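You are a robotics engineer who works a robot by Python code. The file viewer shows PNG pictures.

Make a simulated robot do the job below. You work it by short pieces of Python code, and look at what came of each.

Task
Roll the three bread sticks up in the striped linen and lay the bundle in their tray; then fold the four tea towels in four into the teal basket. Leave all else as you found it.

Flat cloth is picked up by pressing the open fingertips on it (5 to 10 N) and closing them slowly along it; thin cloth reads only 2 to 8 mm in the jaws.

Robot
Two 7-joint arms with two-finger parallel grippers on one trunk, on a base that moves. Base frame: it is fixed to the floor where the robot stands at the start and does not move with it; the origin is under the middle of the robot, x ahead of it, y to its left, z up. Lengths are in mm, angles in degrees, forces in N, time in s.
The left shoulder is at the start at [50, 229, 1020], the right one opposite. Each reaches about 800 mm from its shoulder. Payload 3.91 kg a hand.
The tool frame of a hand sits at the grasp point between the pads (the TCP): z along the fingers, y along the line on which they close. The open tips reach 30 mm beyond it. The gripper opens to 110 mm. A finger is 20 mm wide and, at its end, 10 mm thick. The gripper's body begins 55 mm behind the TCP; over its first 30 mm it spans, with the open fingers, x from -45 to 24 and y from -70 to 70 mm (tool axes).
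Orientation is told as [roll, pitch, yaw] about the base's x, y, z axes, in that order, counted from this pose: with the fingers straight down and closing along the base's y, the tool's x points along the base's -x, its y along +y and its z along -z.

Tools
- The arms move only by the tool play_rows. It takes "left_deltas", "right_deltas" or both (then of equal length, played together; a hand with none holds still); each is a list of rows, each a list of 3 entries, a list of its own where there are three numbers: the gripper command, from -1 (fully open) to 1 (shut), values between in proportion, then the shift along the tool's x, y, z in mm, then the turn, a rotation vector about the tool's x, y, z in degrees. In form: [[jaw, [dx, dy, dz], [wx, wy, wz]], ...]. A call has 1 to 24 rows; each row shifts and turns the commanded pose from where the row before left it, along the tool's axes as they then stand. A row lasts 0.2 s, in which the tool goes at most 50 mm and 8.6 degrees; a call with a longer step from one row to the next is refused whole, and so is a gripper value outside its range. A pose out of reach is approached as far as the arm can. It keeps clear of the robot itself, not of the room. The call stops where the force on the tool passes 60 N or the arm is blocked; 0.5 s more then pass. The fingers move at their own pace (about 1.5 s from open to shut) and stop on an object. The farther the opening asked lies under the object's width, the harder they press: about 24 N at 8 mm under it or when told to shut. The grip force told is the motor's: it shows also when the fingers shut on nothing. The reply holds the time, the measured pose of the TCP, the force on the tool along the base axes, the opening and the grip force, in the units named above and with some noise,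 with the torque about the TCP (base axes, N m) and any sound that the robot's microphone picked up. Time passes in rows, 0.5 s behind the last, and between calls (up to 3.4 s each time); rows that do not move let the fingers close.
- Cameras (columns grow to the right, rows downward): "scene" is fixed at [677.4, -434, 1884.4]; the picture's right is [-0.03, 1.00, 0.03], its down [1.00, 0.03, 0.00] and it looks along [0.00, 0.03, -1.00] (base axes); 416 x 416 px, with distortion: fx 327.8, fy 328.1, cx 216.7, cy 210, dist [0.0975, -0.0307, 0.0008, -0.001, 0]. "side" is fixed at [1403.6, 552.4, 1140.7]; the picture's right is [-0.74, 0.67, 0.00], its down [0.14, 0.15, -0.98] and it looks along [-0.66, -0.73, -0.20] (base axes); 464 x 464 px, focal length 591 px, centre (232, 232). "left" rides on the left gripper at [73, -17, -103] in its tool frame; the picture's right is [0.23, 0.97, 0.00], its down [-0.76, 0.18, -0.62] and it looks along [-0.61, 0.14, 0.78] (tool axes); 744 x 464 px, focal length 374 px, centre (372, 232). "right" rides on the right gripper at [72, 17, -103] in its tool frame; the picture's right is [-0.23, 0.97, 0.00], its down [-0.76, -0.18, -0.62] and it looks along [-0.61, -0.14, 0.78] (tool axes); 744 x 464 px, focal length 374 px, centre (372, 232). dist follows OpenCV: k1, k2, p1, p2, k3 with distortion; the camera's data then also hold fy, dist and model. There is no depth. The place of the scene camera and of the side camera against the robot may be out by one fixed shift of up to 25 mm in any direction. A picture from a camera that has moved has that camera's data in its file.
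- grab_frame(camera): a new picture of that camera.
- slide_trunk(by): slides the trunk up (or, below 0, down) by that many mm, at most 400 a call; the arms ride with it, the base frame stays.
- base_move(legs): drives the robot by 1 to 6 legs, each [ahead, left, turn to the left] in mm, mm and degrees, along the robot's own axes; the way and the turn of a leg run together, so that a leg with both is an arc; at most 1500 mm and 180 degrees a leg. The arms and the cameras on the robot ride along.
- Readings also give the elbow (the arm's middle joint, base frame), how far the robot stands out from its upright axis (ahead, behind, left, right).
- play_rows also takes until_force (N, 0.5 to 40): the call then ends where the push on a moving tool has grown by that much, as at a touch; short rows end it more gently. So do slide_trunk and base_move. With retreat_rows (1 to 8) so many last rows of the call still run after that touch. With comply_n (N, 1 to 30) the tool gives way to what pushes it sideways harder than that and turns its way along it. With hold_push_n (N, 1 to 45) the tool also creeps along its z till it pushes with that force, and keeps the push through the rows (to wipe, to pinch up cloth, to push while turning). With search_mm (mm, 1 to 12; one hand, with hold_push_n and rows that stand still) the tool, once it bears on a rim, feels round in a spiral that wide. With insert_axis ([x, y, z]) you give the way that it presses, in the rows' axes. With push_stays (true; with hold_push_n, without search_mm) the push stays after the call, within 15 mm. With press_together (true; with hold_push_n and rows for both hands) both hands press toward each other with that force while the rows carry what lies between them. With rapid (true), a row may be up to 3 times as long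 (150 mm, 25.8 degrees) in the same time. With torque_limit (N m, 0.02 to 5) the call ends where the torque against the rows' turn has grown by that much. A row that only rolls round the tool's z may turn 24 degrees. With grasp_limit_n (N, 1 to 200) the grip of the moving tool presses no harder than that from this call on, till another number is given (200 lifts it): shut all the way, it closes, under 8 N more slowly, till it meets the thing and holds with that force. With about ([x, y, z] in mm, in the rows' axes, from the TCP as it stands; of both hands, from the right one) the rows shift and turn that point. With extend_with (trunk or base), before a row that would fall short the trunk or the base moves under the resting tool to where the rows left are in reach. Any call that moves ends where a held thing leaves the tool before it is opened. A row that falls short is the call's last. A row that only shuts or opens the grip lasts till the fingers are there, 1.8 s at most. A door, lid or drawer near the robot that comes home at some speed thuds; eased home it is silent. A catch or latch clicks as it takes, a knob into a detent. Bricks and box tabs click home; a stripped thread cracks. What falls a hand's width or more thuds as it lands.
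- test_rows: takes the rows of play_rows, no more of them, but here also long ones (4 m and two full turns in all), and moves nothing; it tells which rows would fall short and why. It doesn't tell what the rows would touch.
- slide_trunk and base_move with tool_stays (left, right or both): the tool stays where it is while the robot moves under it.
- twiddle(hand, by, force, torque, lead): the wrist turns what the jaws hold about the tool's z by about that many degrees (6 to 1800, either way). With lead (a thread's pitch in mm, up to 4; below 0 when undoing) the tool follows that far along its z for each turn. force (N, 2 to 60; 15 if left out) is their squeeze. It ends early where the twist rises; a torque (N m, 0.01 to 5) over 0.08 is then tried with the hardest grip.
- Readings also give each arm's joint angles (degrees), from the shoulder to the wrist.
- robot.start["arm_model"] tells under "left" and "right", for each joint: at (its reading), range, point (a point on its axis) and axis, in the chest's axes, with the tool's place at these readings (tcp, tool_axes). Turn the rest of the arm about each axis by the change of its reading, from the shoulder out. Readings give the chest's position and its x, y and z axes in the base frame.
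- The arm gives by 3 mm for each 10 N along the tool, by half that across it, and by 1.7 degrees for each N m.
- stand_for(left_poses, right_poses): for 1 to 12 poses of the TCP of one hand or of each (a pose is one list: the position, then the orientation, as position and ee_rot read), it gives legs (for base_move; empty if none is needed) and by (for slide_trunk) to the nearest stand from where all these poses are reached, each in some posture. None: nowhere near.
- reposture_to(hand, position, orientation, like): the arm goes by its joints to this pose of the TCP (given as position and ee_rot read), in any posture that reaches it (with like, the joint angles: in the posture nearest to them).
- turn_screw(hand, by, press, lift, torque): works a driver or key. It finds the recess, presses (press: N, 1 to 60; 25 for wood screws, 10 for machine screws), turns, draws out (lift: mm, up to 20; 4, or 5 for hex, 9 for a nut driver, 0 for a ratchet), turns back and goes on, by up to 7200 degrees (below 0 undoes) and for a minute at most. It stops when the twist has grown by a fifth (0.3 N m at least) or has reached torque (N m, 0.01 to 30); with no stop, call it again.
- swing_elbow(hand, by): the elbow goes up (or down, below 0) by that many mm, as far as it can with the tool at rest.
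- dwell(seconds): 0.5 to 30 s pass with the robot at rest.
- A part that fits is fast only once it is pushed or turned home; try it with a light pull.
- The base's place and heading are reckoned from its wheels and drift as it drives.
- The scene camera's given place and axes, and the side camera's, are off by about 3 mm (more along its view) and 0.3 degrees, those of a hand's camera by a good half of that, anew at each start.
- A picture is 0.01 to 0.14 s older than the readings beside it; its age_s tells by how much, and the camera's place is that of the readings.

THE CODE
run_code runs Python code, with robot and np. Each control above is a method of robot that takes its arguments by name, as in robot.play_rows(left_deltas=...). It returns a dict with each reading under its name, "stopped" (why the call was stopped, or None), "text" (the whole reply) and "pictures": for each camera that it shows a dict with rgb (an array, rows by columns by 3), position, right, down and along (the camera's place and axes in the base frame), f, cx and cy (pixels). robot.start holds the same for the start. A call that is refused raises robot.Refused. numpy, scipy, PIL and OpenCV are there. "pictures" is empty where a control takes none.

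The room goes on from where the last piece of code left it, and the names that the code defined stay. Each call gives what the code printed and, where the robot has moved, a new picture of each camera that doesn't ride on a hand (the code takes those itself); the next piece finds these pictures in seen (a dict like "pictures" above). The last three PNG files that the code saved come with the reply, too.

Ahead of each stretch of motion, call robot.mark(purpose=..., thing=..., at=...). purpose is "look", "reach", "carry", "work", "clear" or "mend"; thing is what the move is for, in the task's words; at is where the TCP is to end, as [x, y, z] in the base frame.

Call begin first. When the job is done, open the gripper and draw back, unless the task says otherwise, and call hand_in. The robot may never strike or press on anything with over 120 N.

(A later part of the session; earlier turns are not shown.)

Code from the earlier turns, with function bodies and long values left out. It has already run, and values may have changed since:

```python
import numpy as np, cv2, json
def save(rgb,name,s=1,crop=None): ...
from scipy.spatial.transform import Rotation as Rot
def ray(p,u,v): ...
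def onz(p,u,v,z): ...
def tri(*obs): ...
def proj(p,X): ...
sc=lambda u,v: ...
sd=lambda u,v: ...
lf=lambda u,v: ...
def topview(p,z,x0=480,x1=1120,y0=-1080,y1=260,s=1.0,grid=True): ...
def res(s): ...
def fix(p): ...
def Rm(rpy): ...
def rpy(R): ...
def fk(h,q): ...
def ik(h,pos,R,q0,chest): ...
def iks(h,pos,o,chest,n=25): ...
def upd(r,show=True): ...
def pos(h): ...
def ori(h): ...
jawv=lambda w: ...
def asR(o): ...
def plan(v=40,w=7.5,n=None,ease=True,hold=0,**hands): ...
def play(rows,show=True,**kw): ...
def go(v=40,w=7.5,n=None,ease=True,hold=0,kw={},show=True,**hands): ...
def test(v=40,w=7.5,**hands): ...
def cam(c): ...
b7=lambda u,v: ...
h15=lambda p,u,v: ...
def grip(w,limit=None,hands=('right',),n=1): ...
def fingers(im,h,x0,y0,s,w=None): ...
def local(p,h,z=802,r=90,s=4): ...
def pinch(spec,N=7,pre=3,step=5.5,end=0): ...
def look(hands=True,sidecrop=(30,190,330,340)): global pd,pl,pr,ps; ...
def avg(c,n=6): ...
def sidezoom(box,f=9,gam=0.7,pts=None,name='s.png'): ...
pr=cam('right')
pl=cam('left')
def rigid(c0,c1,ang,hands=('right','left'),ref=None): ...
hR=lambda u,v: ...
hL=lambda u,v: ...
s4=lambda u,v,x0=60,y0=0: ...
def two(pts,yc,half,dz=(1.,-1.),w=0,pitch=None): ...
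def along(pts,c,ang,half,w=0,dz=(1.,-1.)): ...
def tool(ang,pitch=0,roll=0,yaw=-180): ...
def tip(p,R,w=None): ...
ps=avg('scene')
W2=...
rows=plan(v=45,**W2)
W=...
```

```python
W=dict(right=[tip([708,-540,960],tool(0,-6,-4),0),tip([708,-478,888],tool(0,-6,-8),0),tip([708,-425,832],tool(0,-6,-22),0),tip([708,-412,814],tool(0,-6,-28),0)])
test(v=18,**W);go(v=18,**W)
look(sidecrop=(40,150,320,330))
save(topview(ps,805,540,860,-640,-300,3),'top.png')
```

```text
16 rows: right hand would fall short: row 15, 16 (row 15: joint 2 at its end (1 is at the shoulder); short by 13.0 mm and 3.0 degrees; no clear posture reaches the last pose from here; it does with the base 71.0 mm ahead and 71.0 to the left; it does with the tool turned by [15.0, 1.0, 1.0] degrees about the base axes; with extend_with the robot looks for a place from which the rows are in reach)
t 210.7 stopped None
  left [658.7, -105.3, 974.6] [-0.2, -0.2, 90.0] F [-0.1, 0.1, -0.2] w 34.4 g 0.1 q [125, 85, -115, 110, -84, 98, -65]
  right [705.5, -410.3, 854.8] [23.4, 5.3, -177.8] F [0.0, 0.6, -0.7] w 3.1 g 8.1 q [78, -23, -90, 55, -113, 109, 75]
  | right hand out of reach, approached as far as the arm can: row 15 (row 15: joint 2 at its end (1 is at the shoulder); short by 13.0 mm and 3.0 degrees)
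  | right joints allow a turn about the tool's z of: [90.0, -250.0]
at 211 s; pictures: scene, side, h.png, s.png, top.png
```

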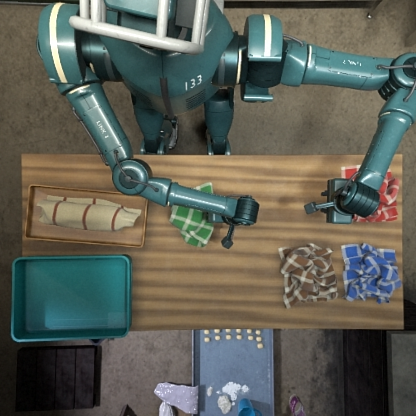

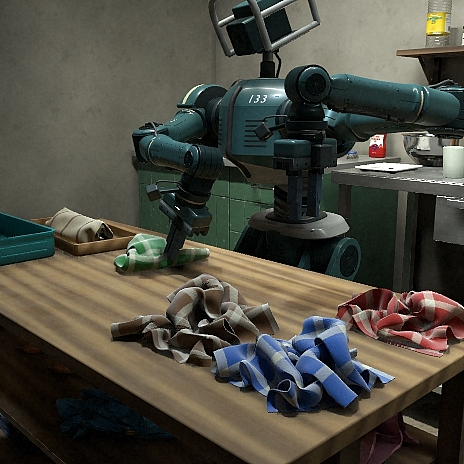

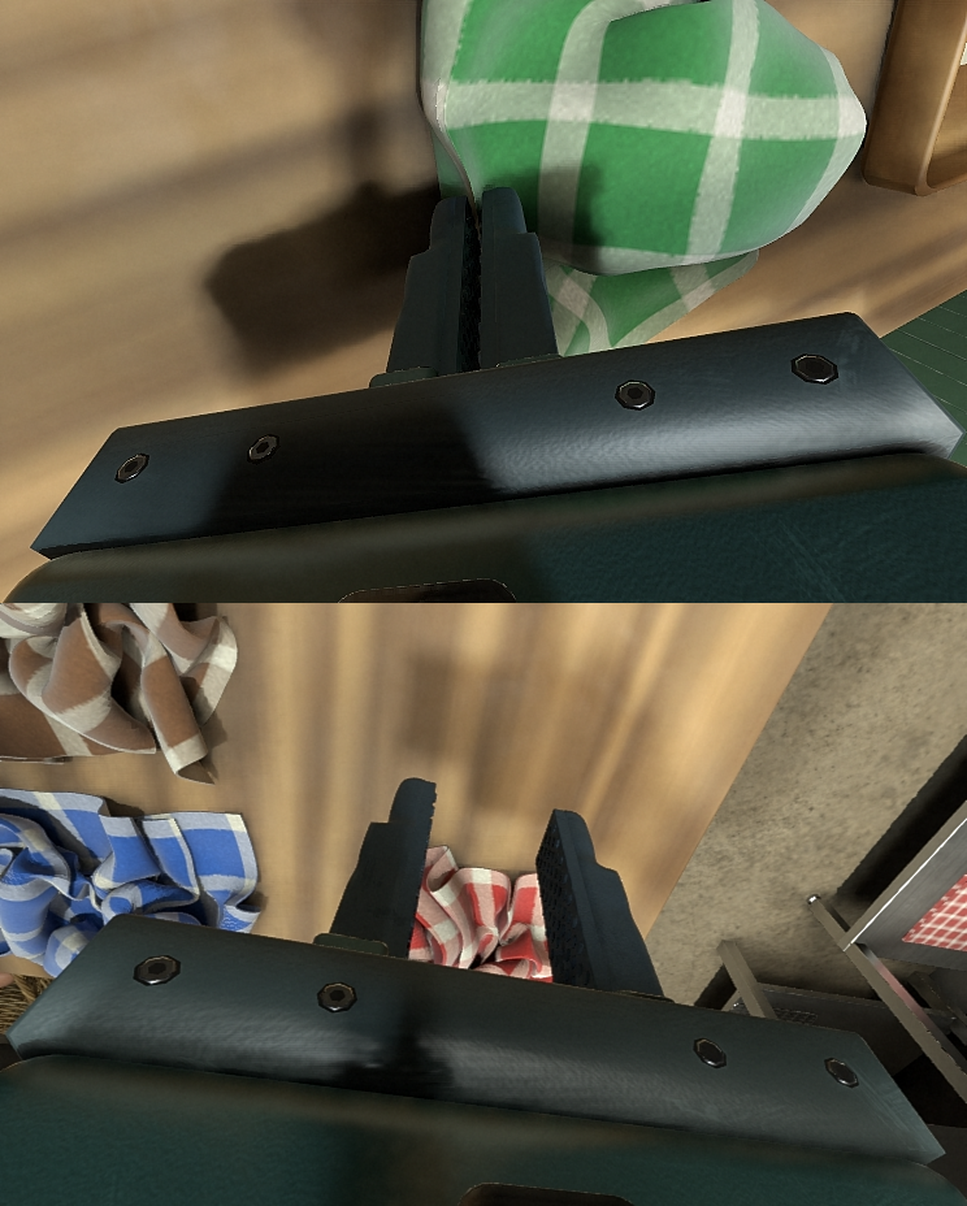

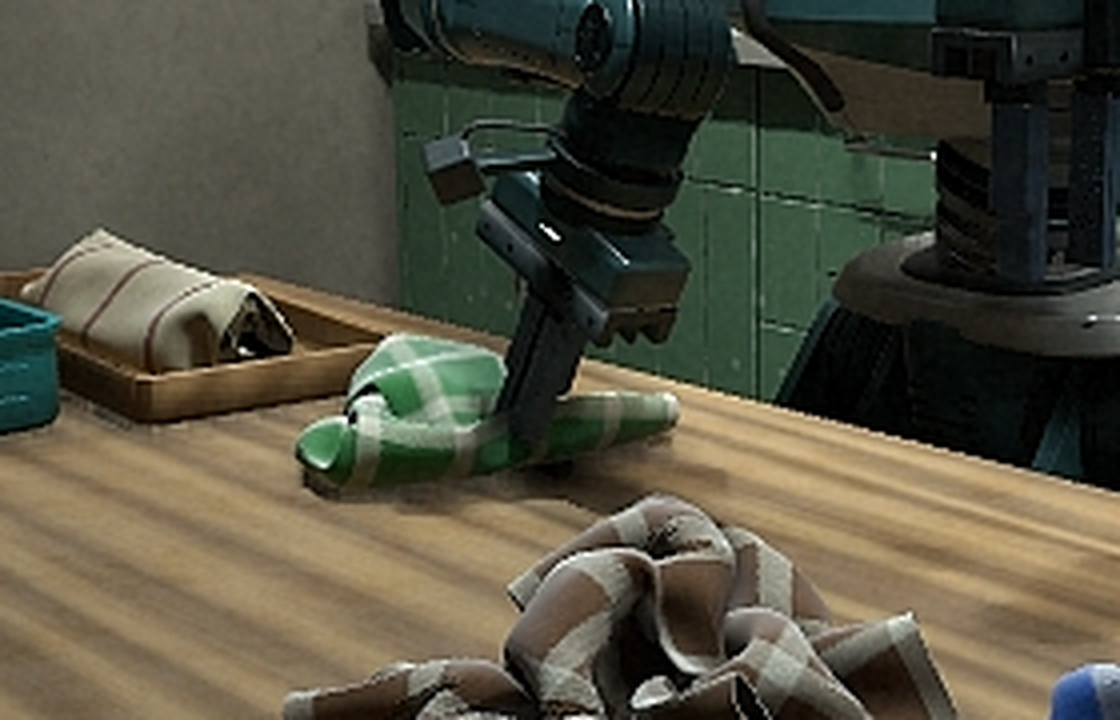

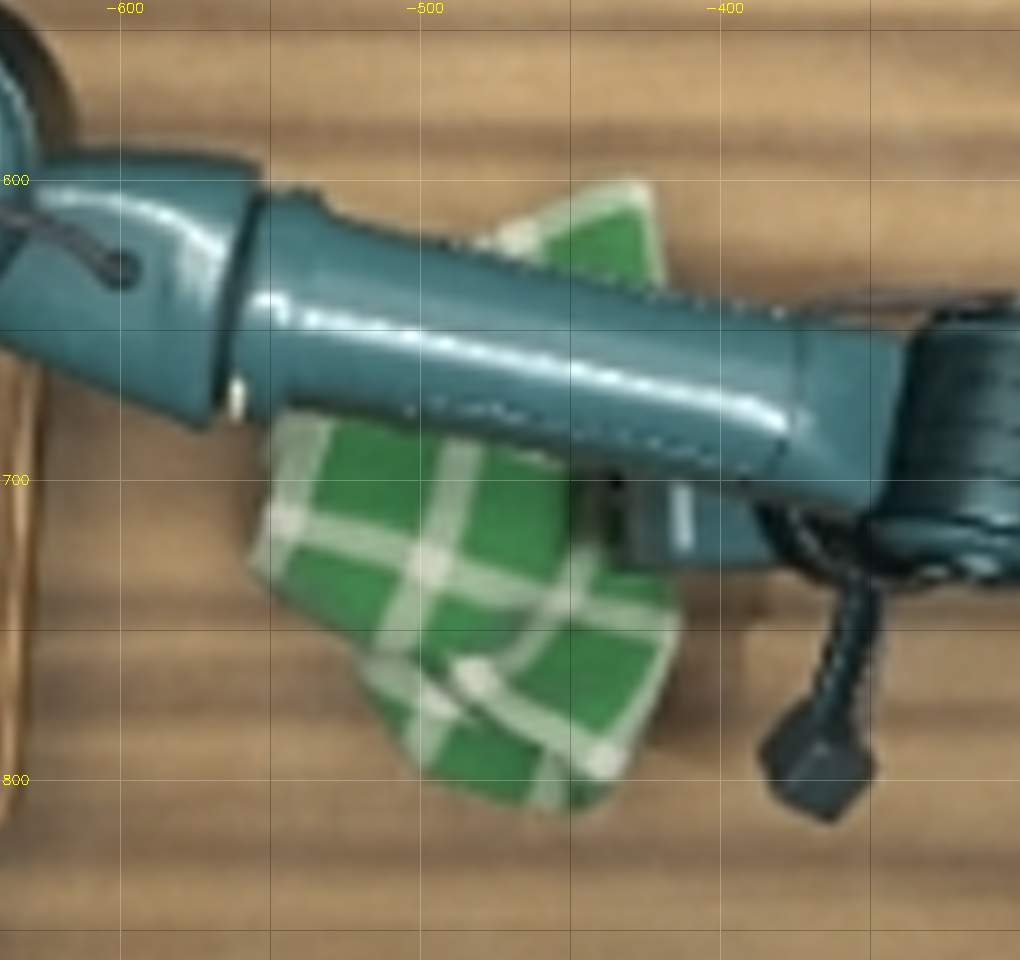

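```python
go(n=4,right=[tip([708,-428,813],tool(0,-4,-14),0)])
go(n=9,right=[tip([708,-426,814],tool(0,-4,-12),28),tip([700,-424,850],tool(0,-2,-5),36),tip([645,-445,900],tool(0,0,0),44)])
look(sidecrop=(40,150,320,330))
save(topview(ps,808,540,860,-640,-300,3),'top.png')
```

```text
t 211.9 stopped None
  left [658.7, -105.4, 974.8] [-0.2, -0.1, 90.0] F [-0.2, 0.1, -0.1] w 34.4 g 0.1 q [125, 85, -115, 110, -84, 98, -65]
  right [706.1, -421.1, 842.3] [14.1, 3.8, -178.9] F [-0.1, 0.0, 0.6] w 3.1 g 7.7 q [78, -15, -90, 66, -108, 102, 79]
  | right joints allow a turn about the tool's z of: [100.0, -250.0]
t 214.1 stopped None
  left [658.8, -105.3, 974.7] [-0.2, -0.1, 90.0] F [0.0, 0.1, -0.1] w 34.4 g 0.0 q [125, 85, -115, 110, -84, 98, -65]
  right [644.9, -444.4, 929.5] [0.2, 0.4, 179.8] F [0.2, 0.1, 0.1] w 43.0 g 0.1 q [84, -1, -81, 94, -96, 100, 94]
  | right joints allow a turn about the tool's z of: [80.0, -260.0]
at 214 s; pictures: scene, side, h.png, s.png, top.png
```

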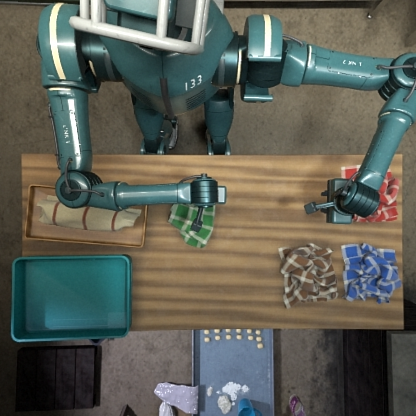

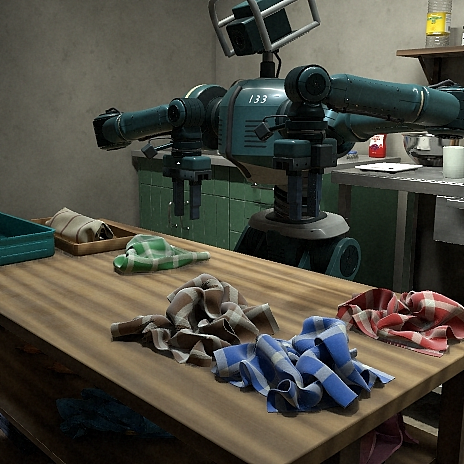

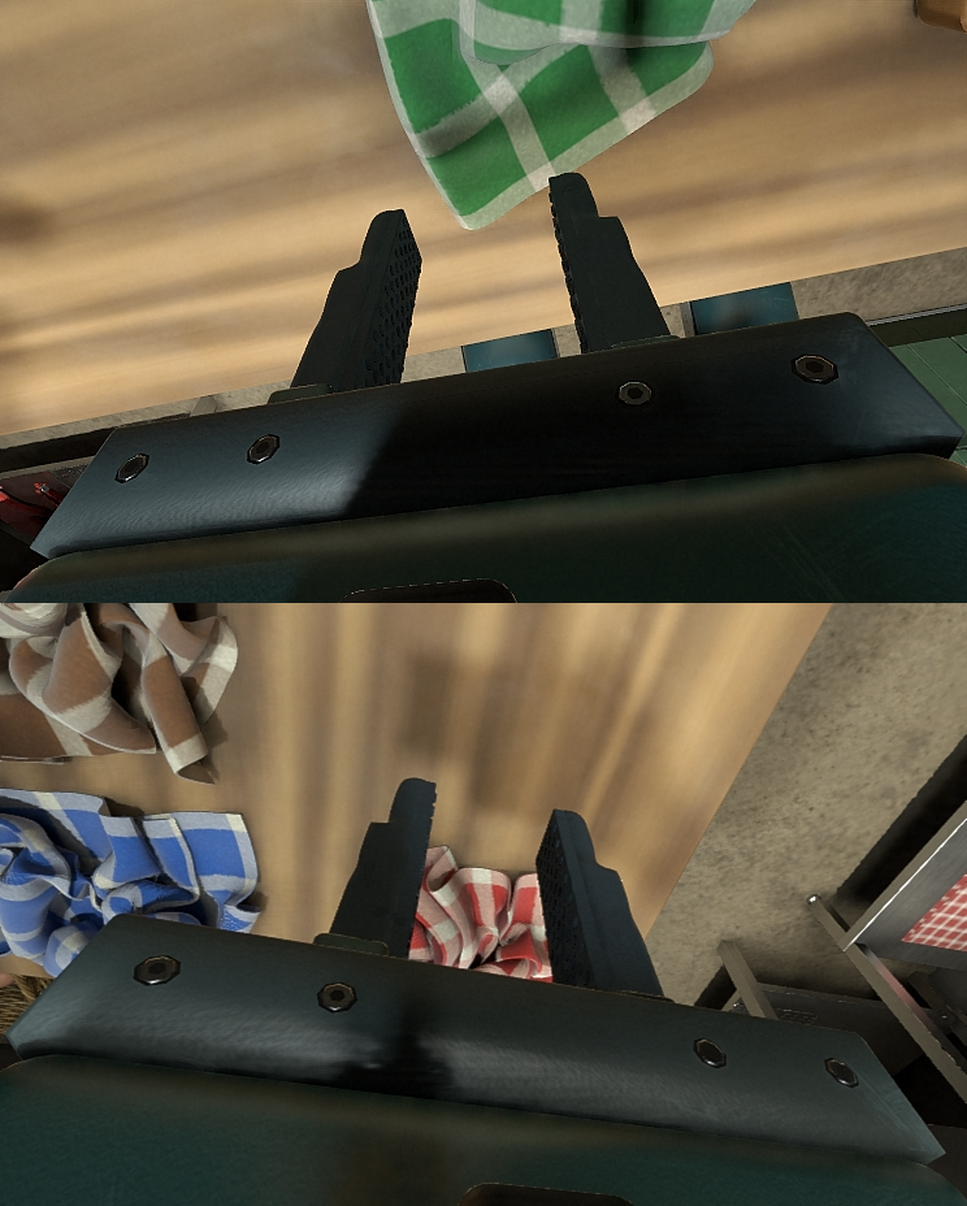

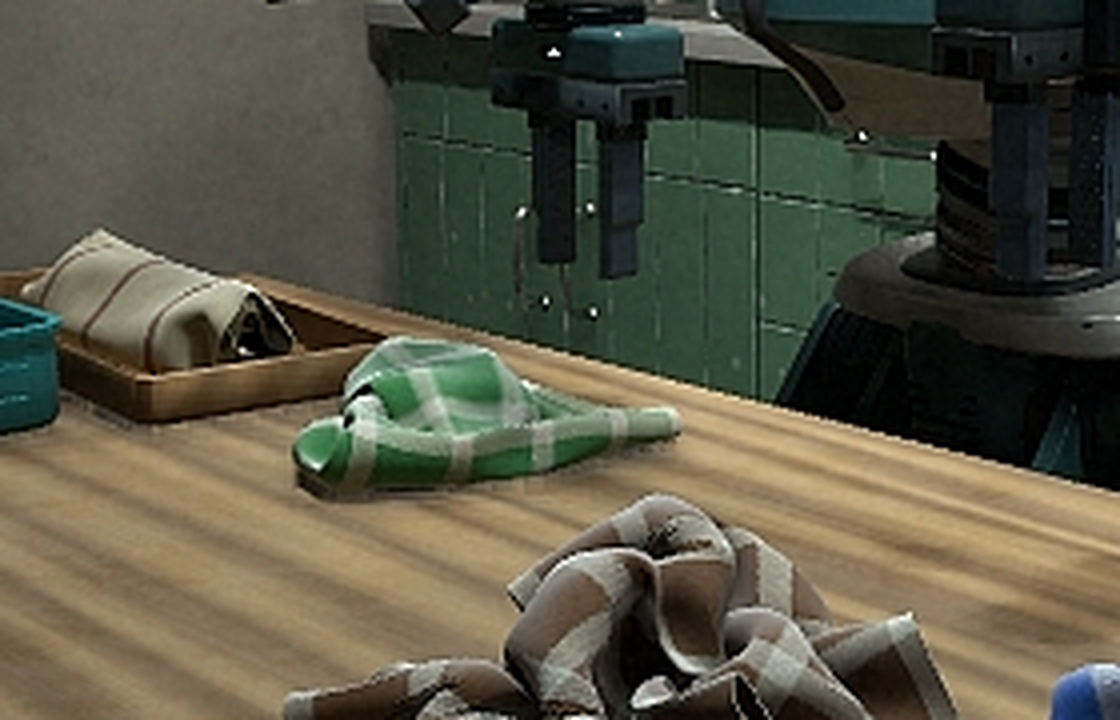

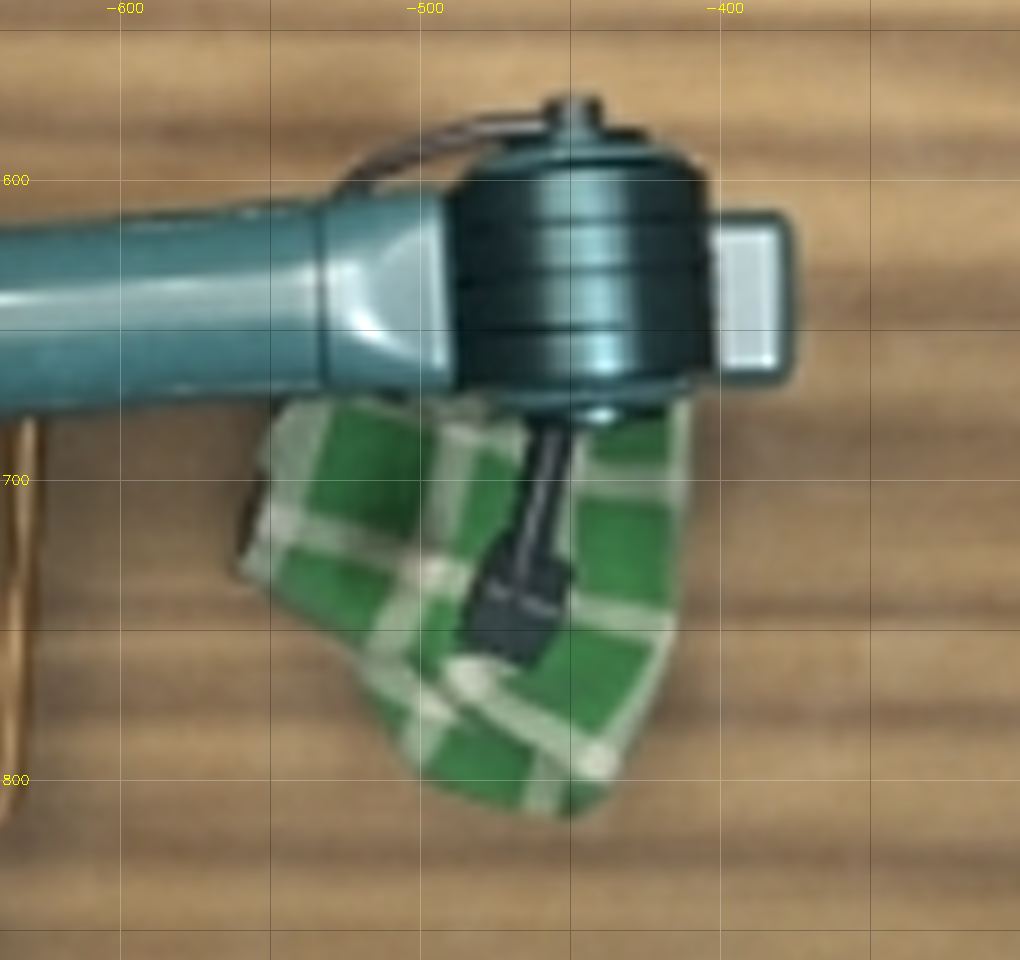

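```python
robot.mark(purpose='mend',thing='green tea towel: take the fold by both ends',at=[622,-445,834])
W=dict(right=[tip([630,-446,885],tool(0),44),tip([622,-445,865],tool(0),44)],
       left=[([760,-280,950],[0,0,135],44),tip([779,-450,868],tool(0),46)])
def safe(v=40,w=7.5,kw={},hold=0,**W):
    rows=plan(v=v,w=w,hold=hold,**W);N=len(next(iter(rows.values())))
    tr=rows
    if N>24:
        # coarser rows for the test only
        tr={}
        for a,b in rows.items():
            k=int(np.ceil(N/24));o=[]
            for i in range(0,N,k):
                Rr=np.eye(3);d=np.zeros(3)
                for r_ in b[i:i+k]:
                    d=d+Rr@np.array(r_[1]);Rr=Rr@Rot.from_rotvec(np.radians(r_[2])).as_matrix()
                o.append([r_[0],d.tolist(),np.degrees(Rot.from_matrix(Rr).as_rotvec()).tolist()])
            tr[a]=o
    t=robot.test_rows(**tr)['text']
    if 'every row is in reach' not in t: print('NOT MOVED',N,'rows:',t[:900]);return None
    return play(rows,**kw)
if safe(**W):
    look(sidecrop=(40,100,320,330))
    save(np.hstack([local(pr,'right',z=808),local(pl,'left',z=815)]),'t.png')
```

```text
t 217.6 stopped None
  left [778.7, -450.1, 897.7] [0.0, -0.3, 180.0] F [0.0, 0.4, 0.0] w 46.4 g 0.0 q [108, 21, -117, 88, -72, 71, 60]
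  right [621.5, -445.2, 894.9] [0.2, -0.2, 179.8] F [0.2, 0.0, 0.0] w 43.0 g 0.0 q [81, -1, -84, 98, -98, 97, 97]
  | left joints allow a turn about the tool's z of: [230.0, -120.0]
  | right joints allow a turn about the tool's z of: [80.0, -270.0]
at 218 s; pictures: scene, side, h.png, s.png, t.png
```

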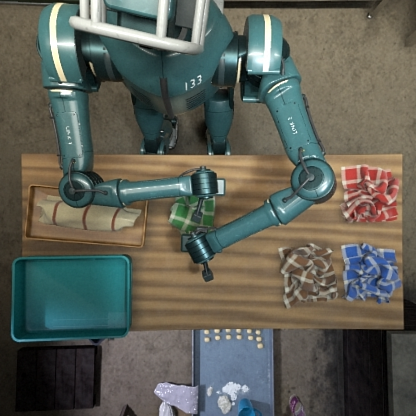

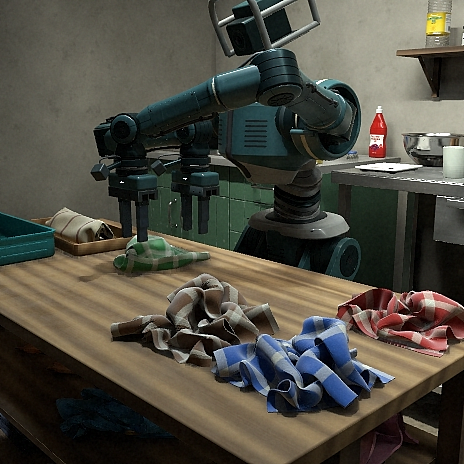

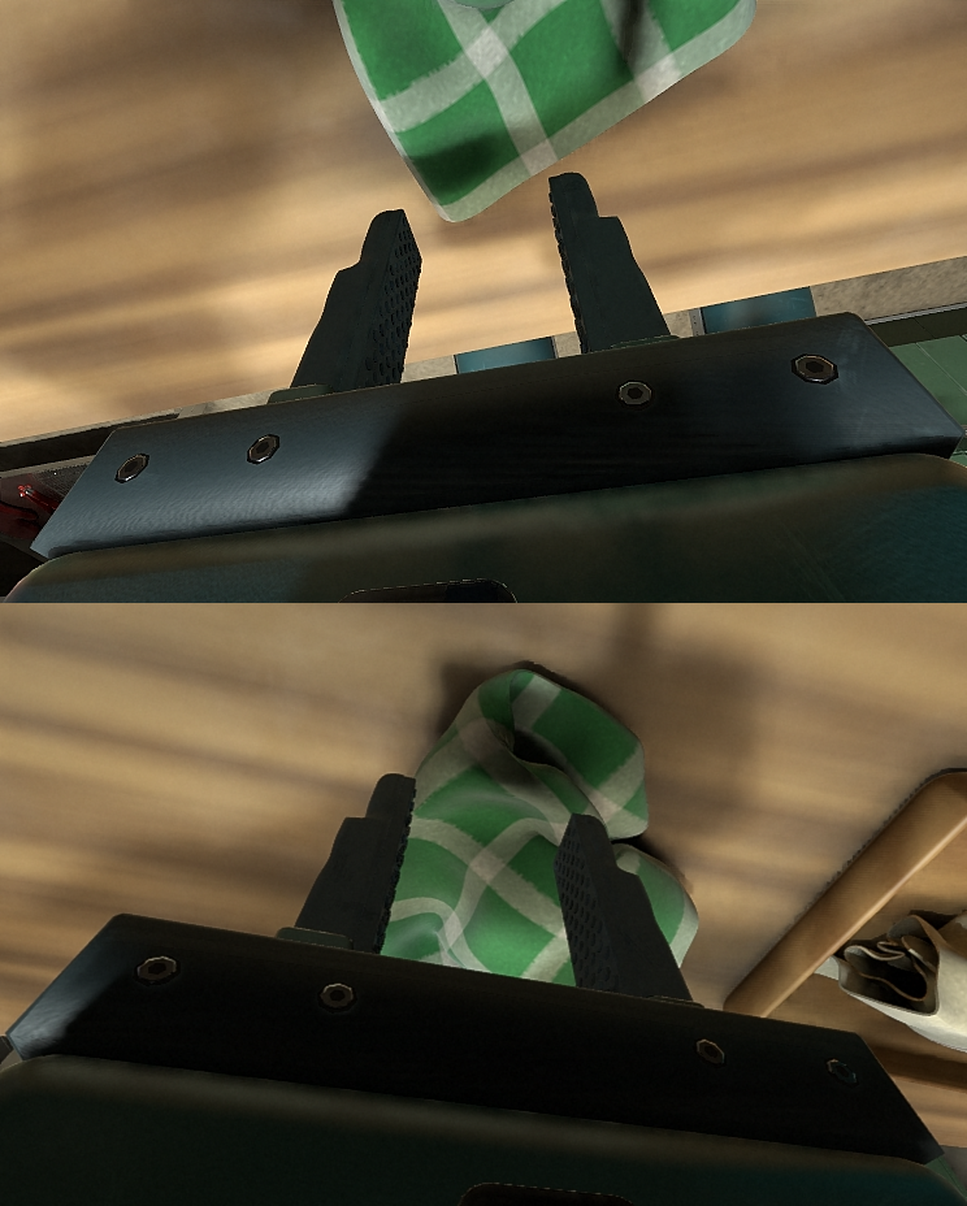

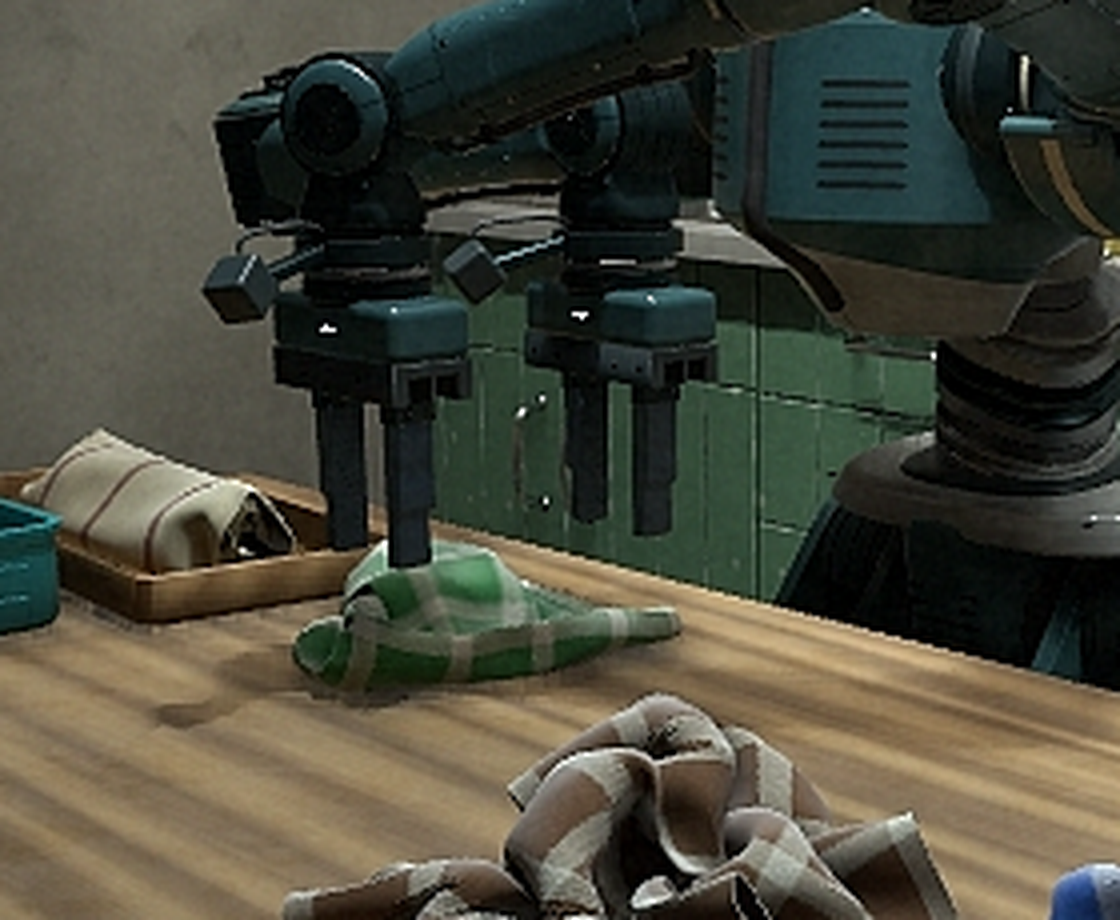

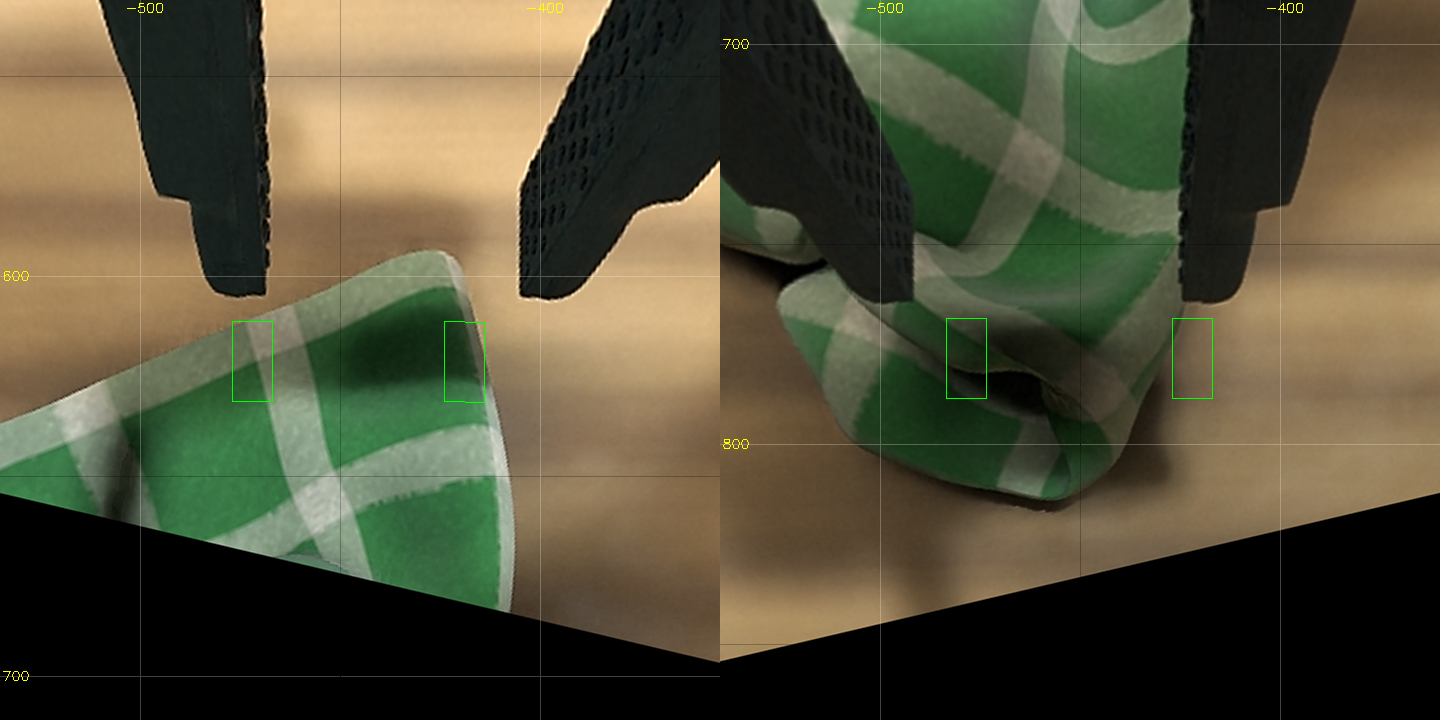

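```python
safe(v=18,right=[tip([624,-431,840],tool(0),44),tip([625,-430,809],tool(0),44)],left=[tip([784,-447,840],tool(0),46),tip([785,-447,808],tool(0),46)])
pinch(dict(right=[0,0,0],left=[0,0,0]),N=8,pre=4)
look(sidecrop=(40,100,320,330))
```

```text
t 219.2 stopped None
  left [785.5, -446.5, 838.4] [0.0, 0.3, 179.9] F [-0.2, 0.3, 0.6] w 46.3 g 0.1 q [102, 20, -121, 86, -76, 65, 60]
  right [624.5, -429.6, 839.2] [-0.4, -0.2, -179.7] F [0.1, 0.1, -0.1] w 43.0 g 0.0 q [76, -3, -90, 93, -104, 91, 95]
  | left joints allow a turn about the tool's z of: [230.0, -120.0]
  | right joints allow a turn about the tool's z of: [90.0, -260.0]
t 223.5 stopped None
  left [785.6, -447.3, 833.3] [-0.2, 0.6, -179.9] F [-1.1, 1.5, 8.0] w 10.0 g 24.3 q [101, 19, -121, 85, -76, 64, 61]
  right [624.2, -428.8, 835.6] [-0.6, 0.1, -179.9] F [0.4, 1.8, 8.1] w 4.7 g 23.8 q [76, -3, -90, 93, -104, 91, 95]
  | left joints allow a turn about the tool's z of: [230.0, -120.0]
  | right joints allow a turn about the tool's z of: [90.0, -260.0]
at 224 s; pictures: scene, side, h.png, s.png
```

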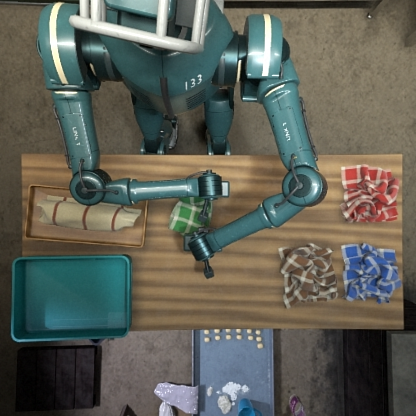

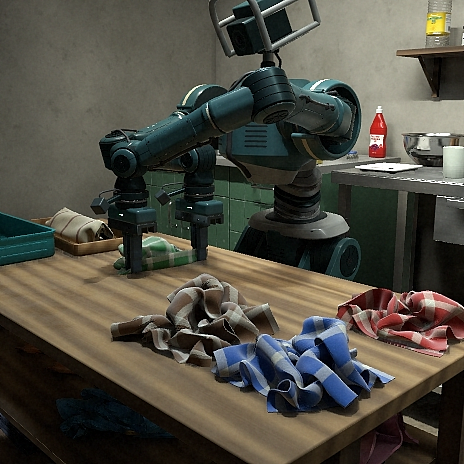

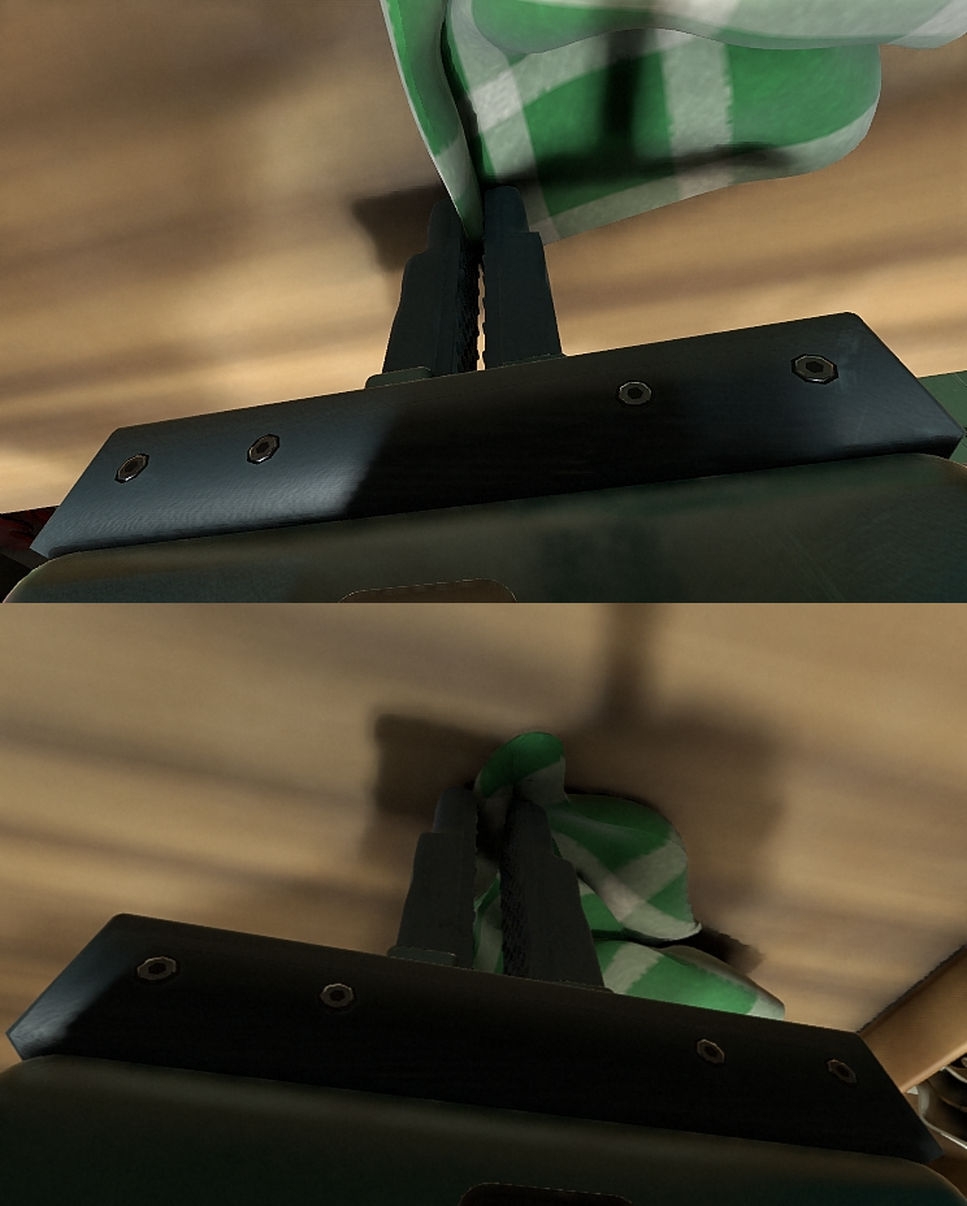

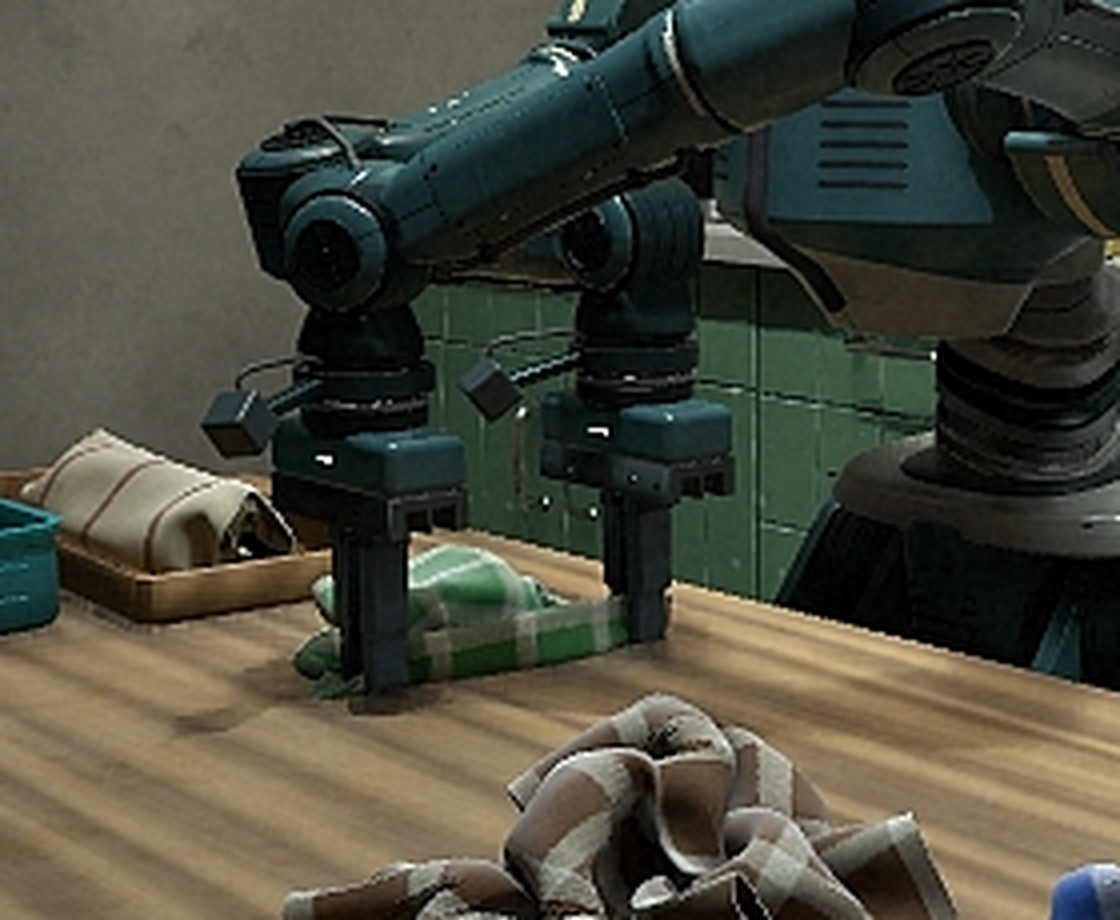

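```python
robot.mark(purpose='carry',thing='green tea towel',at=[720,-545,1045])
c0=(pos('left')+pos('right'))/2;a0=np.degrees(np.arctan2(*(pos('left')-pos('right'))[1::-1]));print(c0,a0)
def pair(c,ang,half,pitch=0,w=0,dz=(1.,-1.),conv=0):
    """fold held by both hands; ang = direction from the right hand to the left; c = mid tip point; pitch turns about the fold"""
    Rz=Rot.from_euler('z',ang,degrees=True).as_matrix();out={}
    for h,sg,d in(('right',-1,dz[0]),('left',1,dz[1])):
        R=Rz@Rot.from_euler('x',-pitch,degrees=True).as_matrix()@Rot.from_euler('y',sg*conv,degrees=True).as_matrix()@Rm([0,0,180]) 
        R=Rz@Rot.from_euler('x',pitch,degrees=True).as_matrix()@Rot.from_euler('y',sg*conv,degrees=True).as_matrix()@Rm([0,0,180])
        out[h]=tip(np.array(c,float)+Rz@[sg*half,0,d],R,w)
    return out
def seqW(seq): return {h:[s[h] for s in seq] for h in('right','left')}
print(pair([900,0,900],90,80,-30)['left'][1][:,2])
W=seqW([pair([705,-455,870],-2,81),pair([708,-470,970],25,81),pair([720,-470,1015],90,81)])
if safe(v=22,**W): look(sidecrop=(20,60,300,320))
```

```text
[ 704.9  -438.05  834.45] -6.538823589342689
[ 5.00000000e-01 -1.11022302e-16 -8.66025404e-01]
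t 227.7 stopped None
  left [720.5, -387.3, 1040.3] [-0.4, -0.2, -90.1] F [0.1, -0.8, -0.2] w 3.3 g 8.0 q [135, 32, -124, 102, -54, 78, 145]
  right [721.9, -550.4, 1043.1] [-0.4, -0.3, -90.0] F [0.0, 1.1, -0.3] w 4.3 g 24.1 q [102, 15, -82, 89, -78, 102, -15]
  | left joints allow a turn about the tool's z of: [330.0, -40.0]
  | right joints allow a turn about the tool's z of: [190.0, -150.0]
at 228 s; pictures: scene, side, h.png, s.png
```

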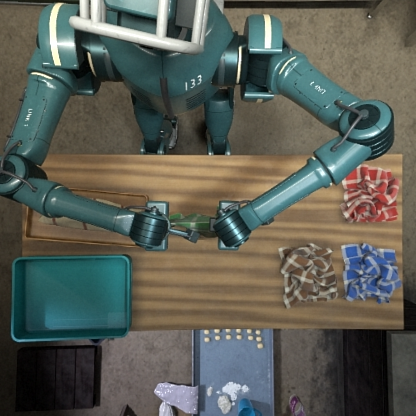

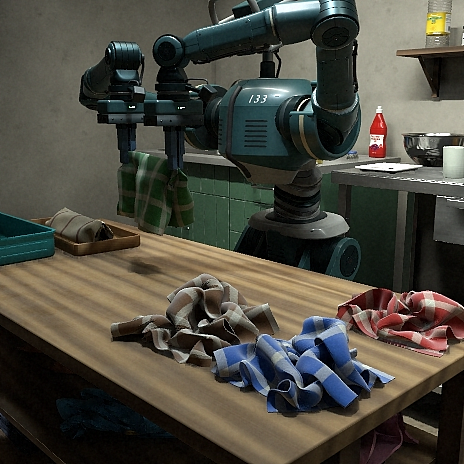

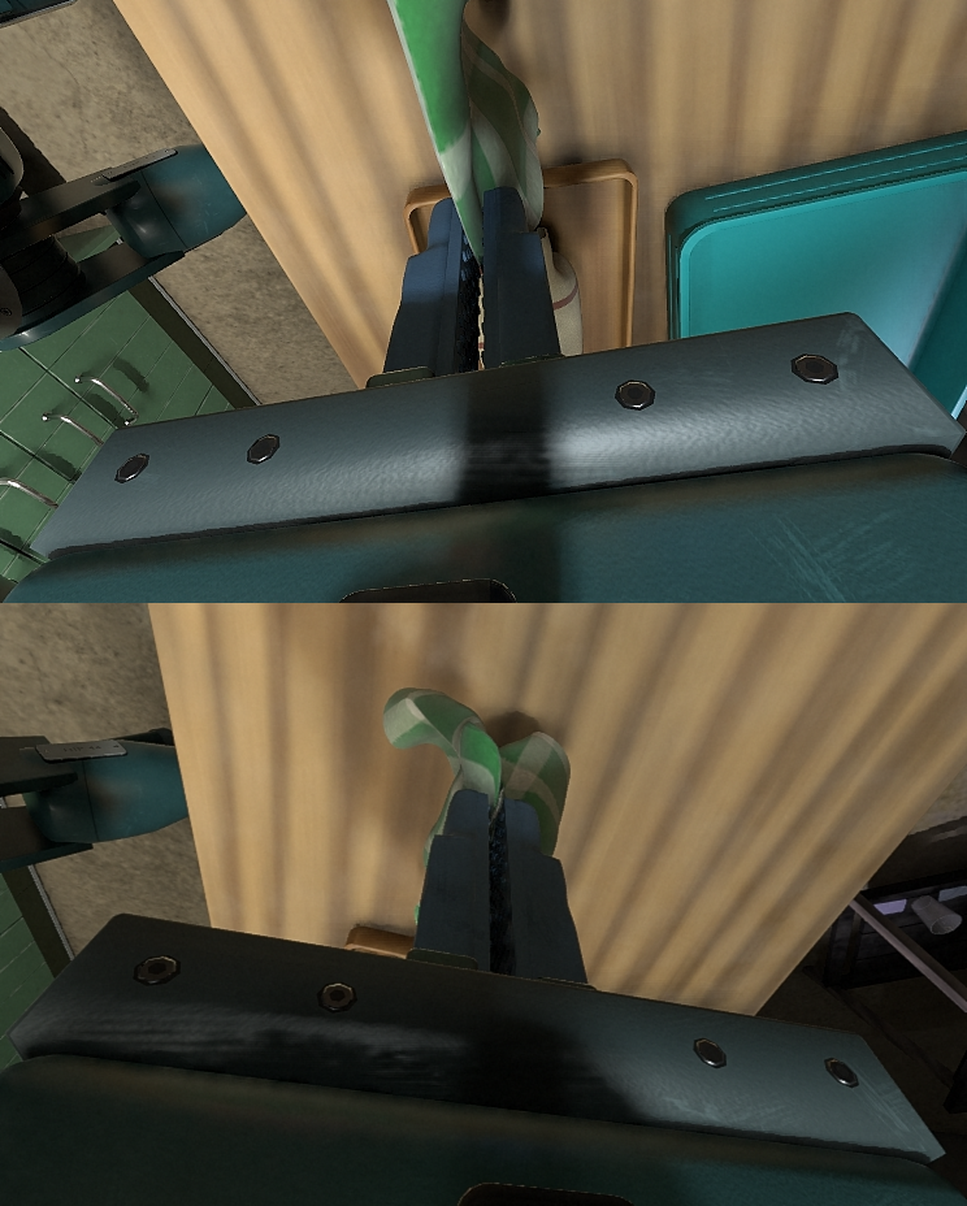

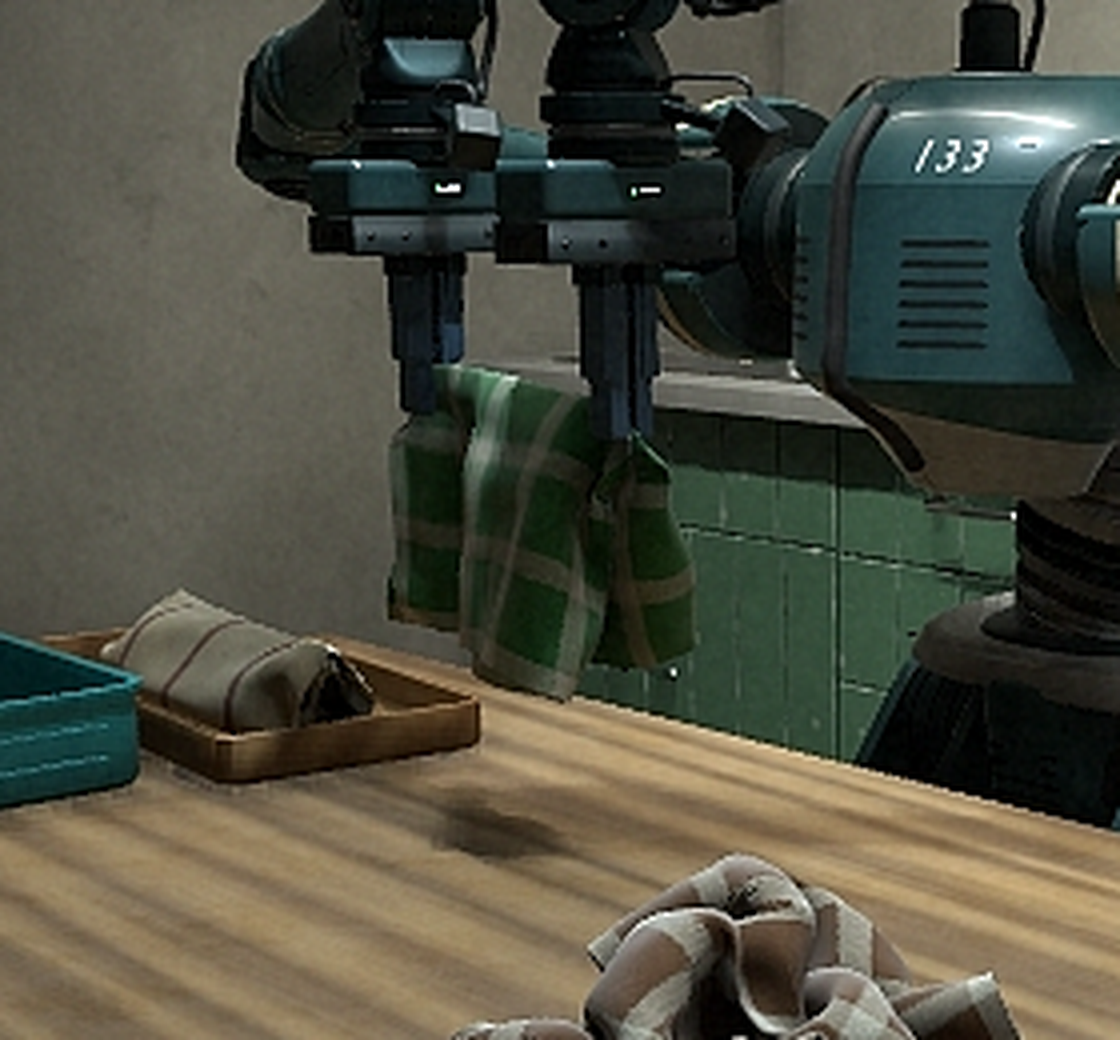

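```python
pd=sidezoom((100,140,210,245),f=10,gam=0.55)
pl=avg('left',3);pr=avg('right',3)
g=lambda a:(255*(a/255.)**0.7).astype(np.uint8)
save(np.hstack([g(pr['rgb'][0:230,260:480]),g(pl['rgb'][30:260,260:480])]),'h.png',3)
ps=avg('scene');save(topview(ps,920,620,820,-600,-330,4),'top.png')
```

```text
at 229 s; pictures: s.png, h.png, top.png
```

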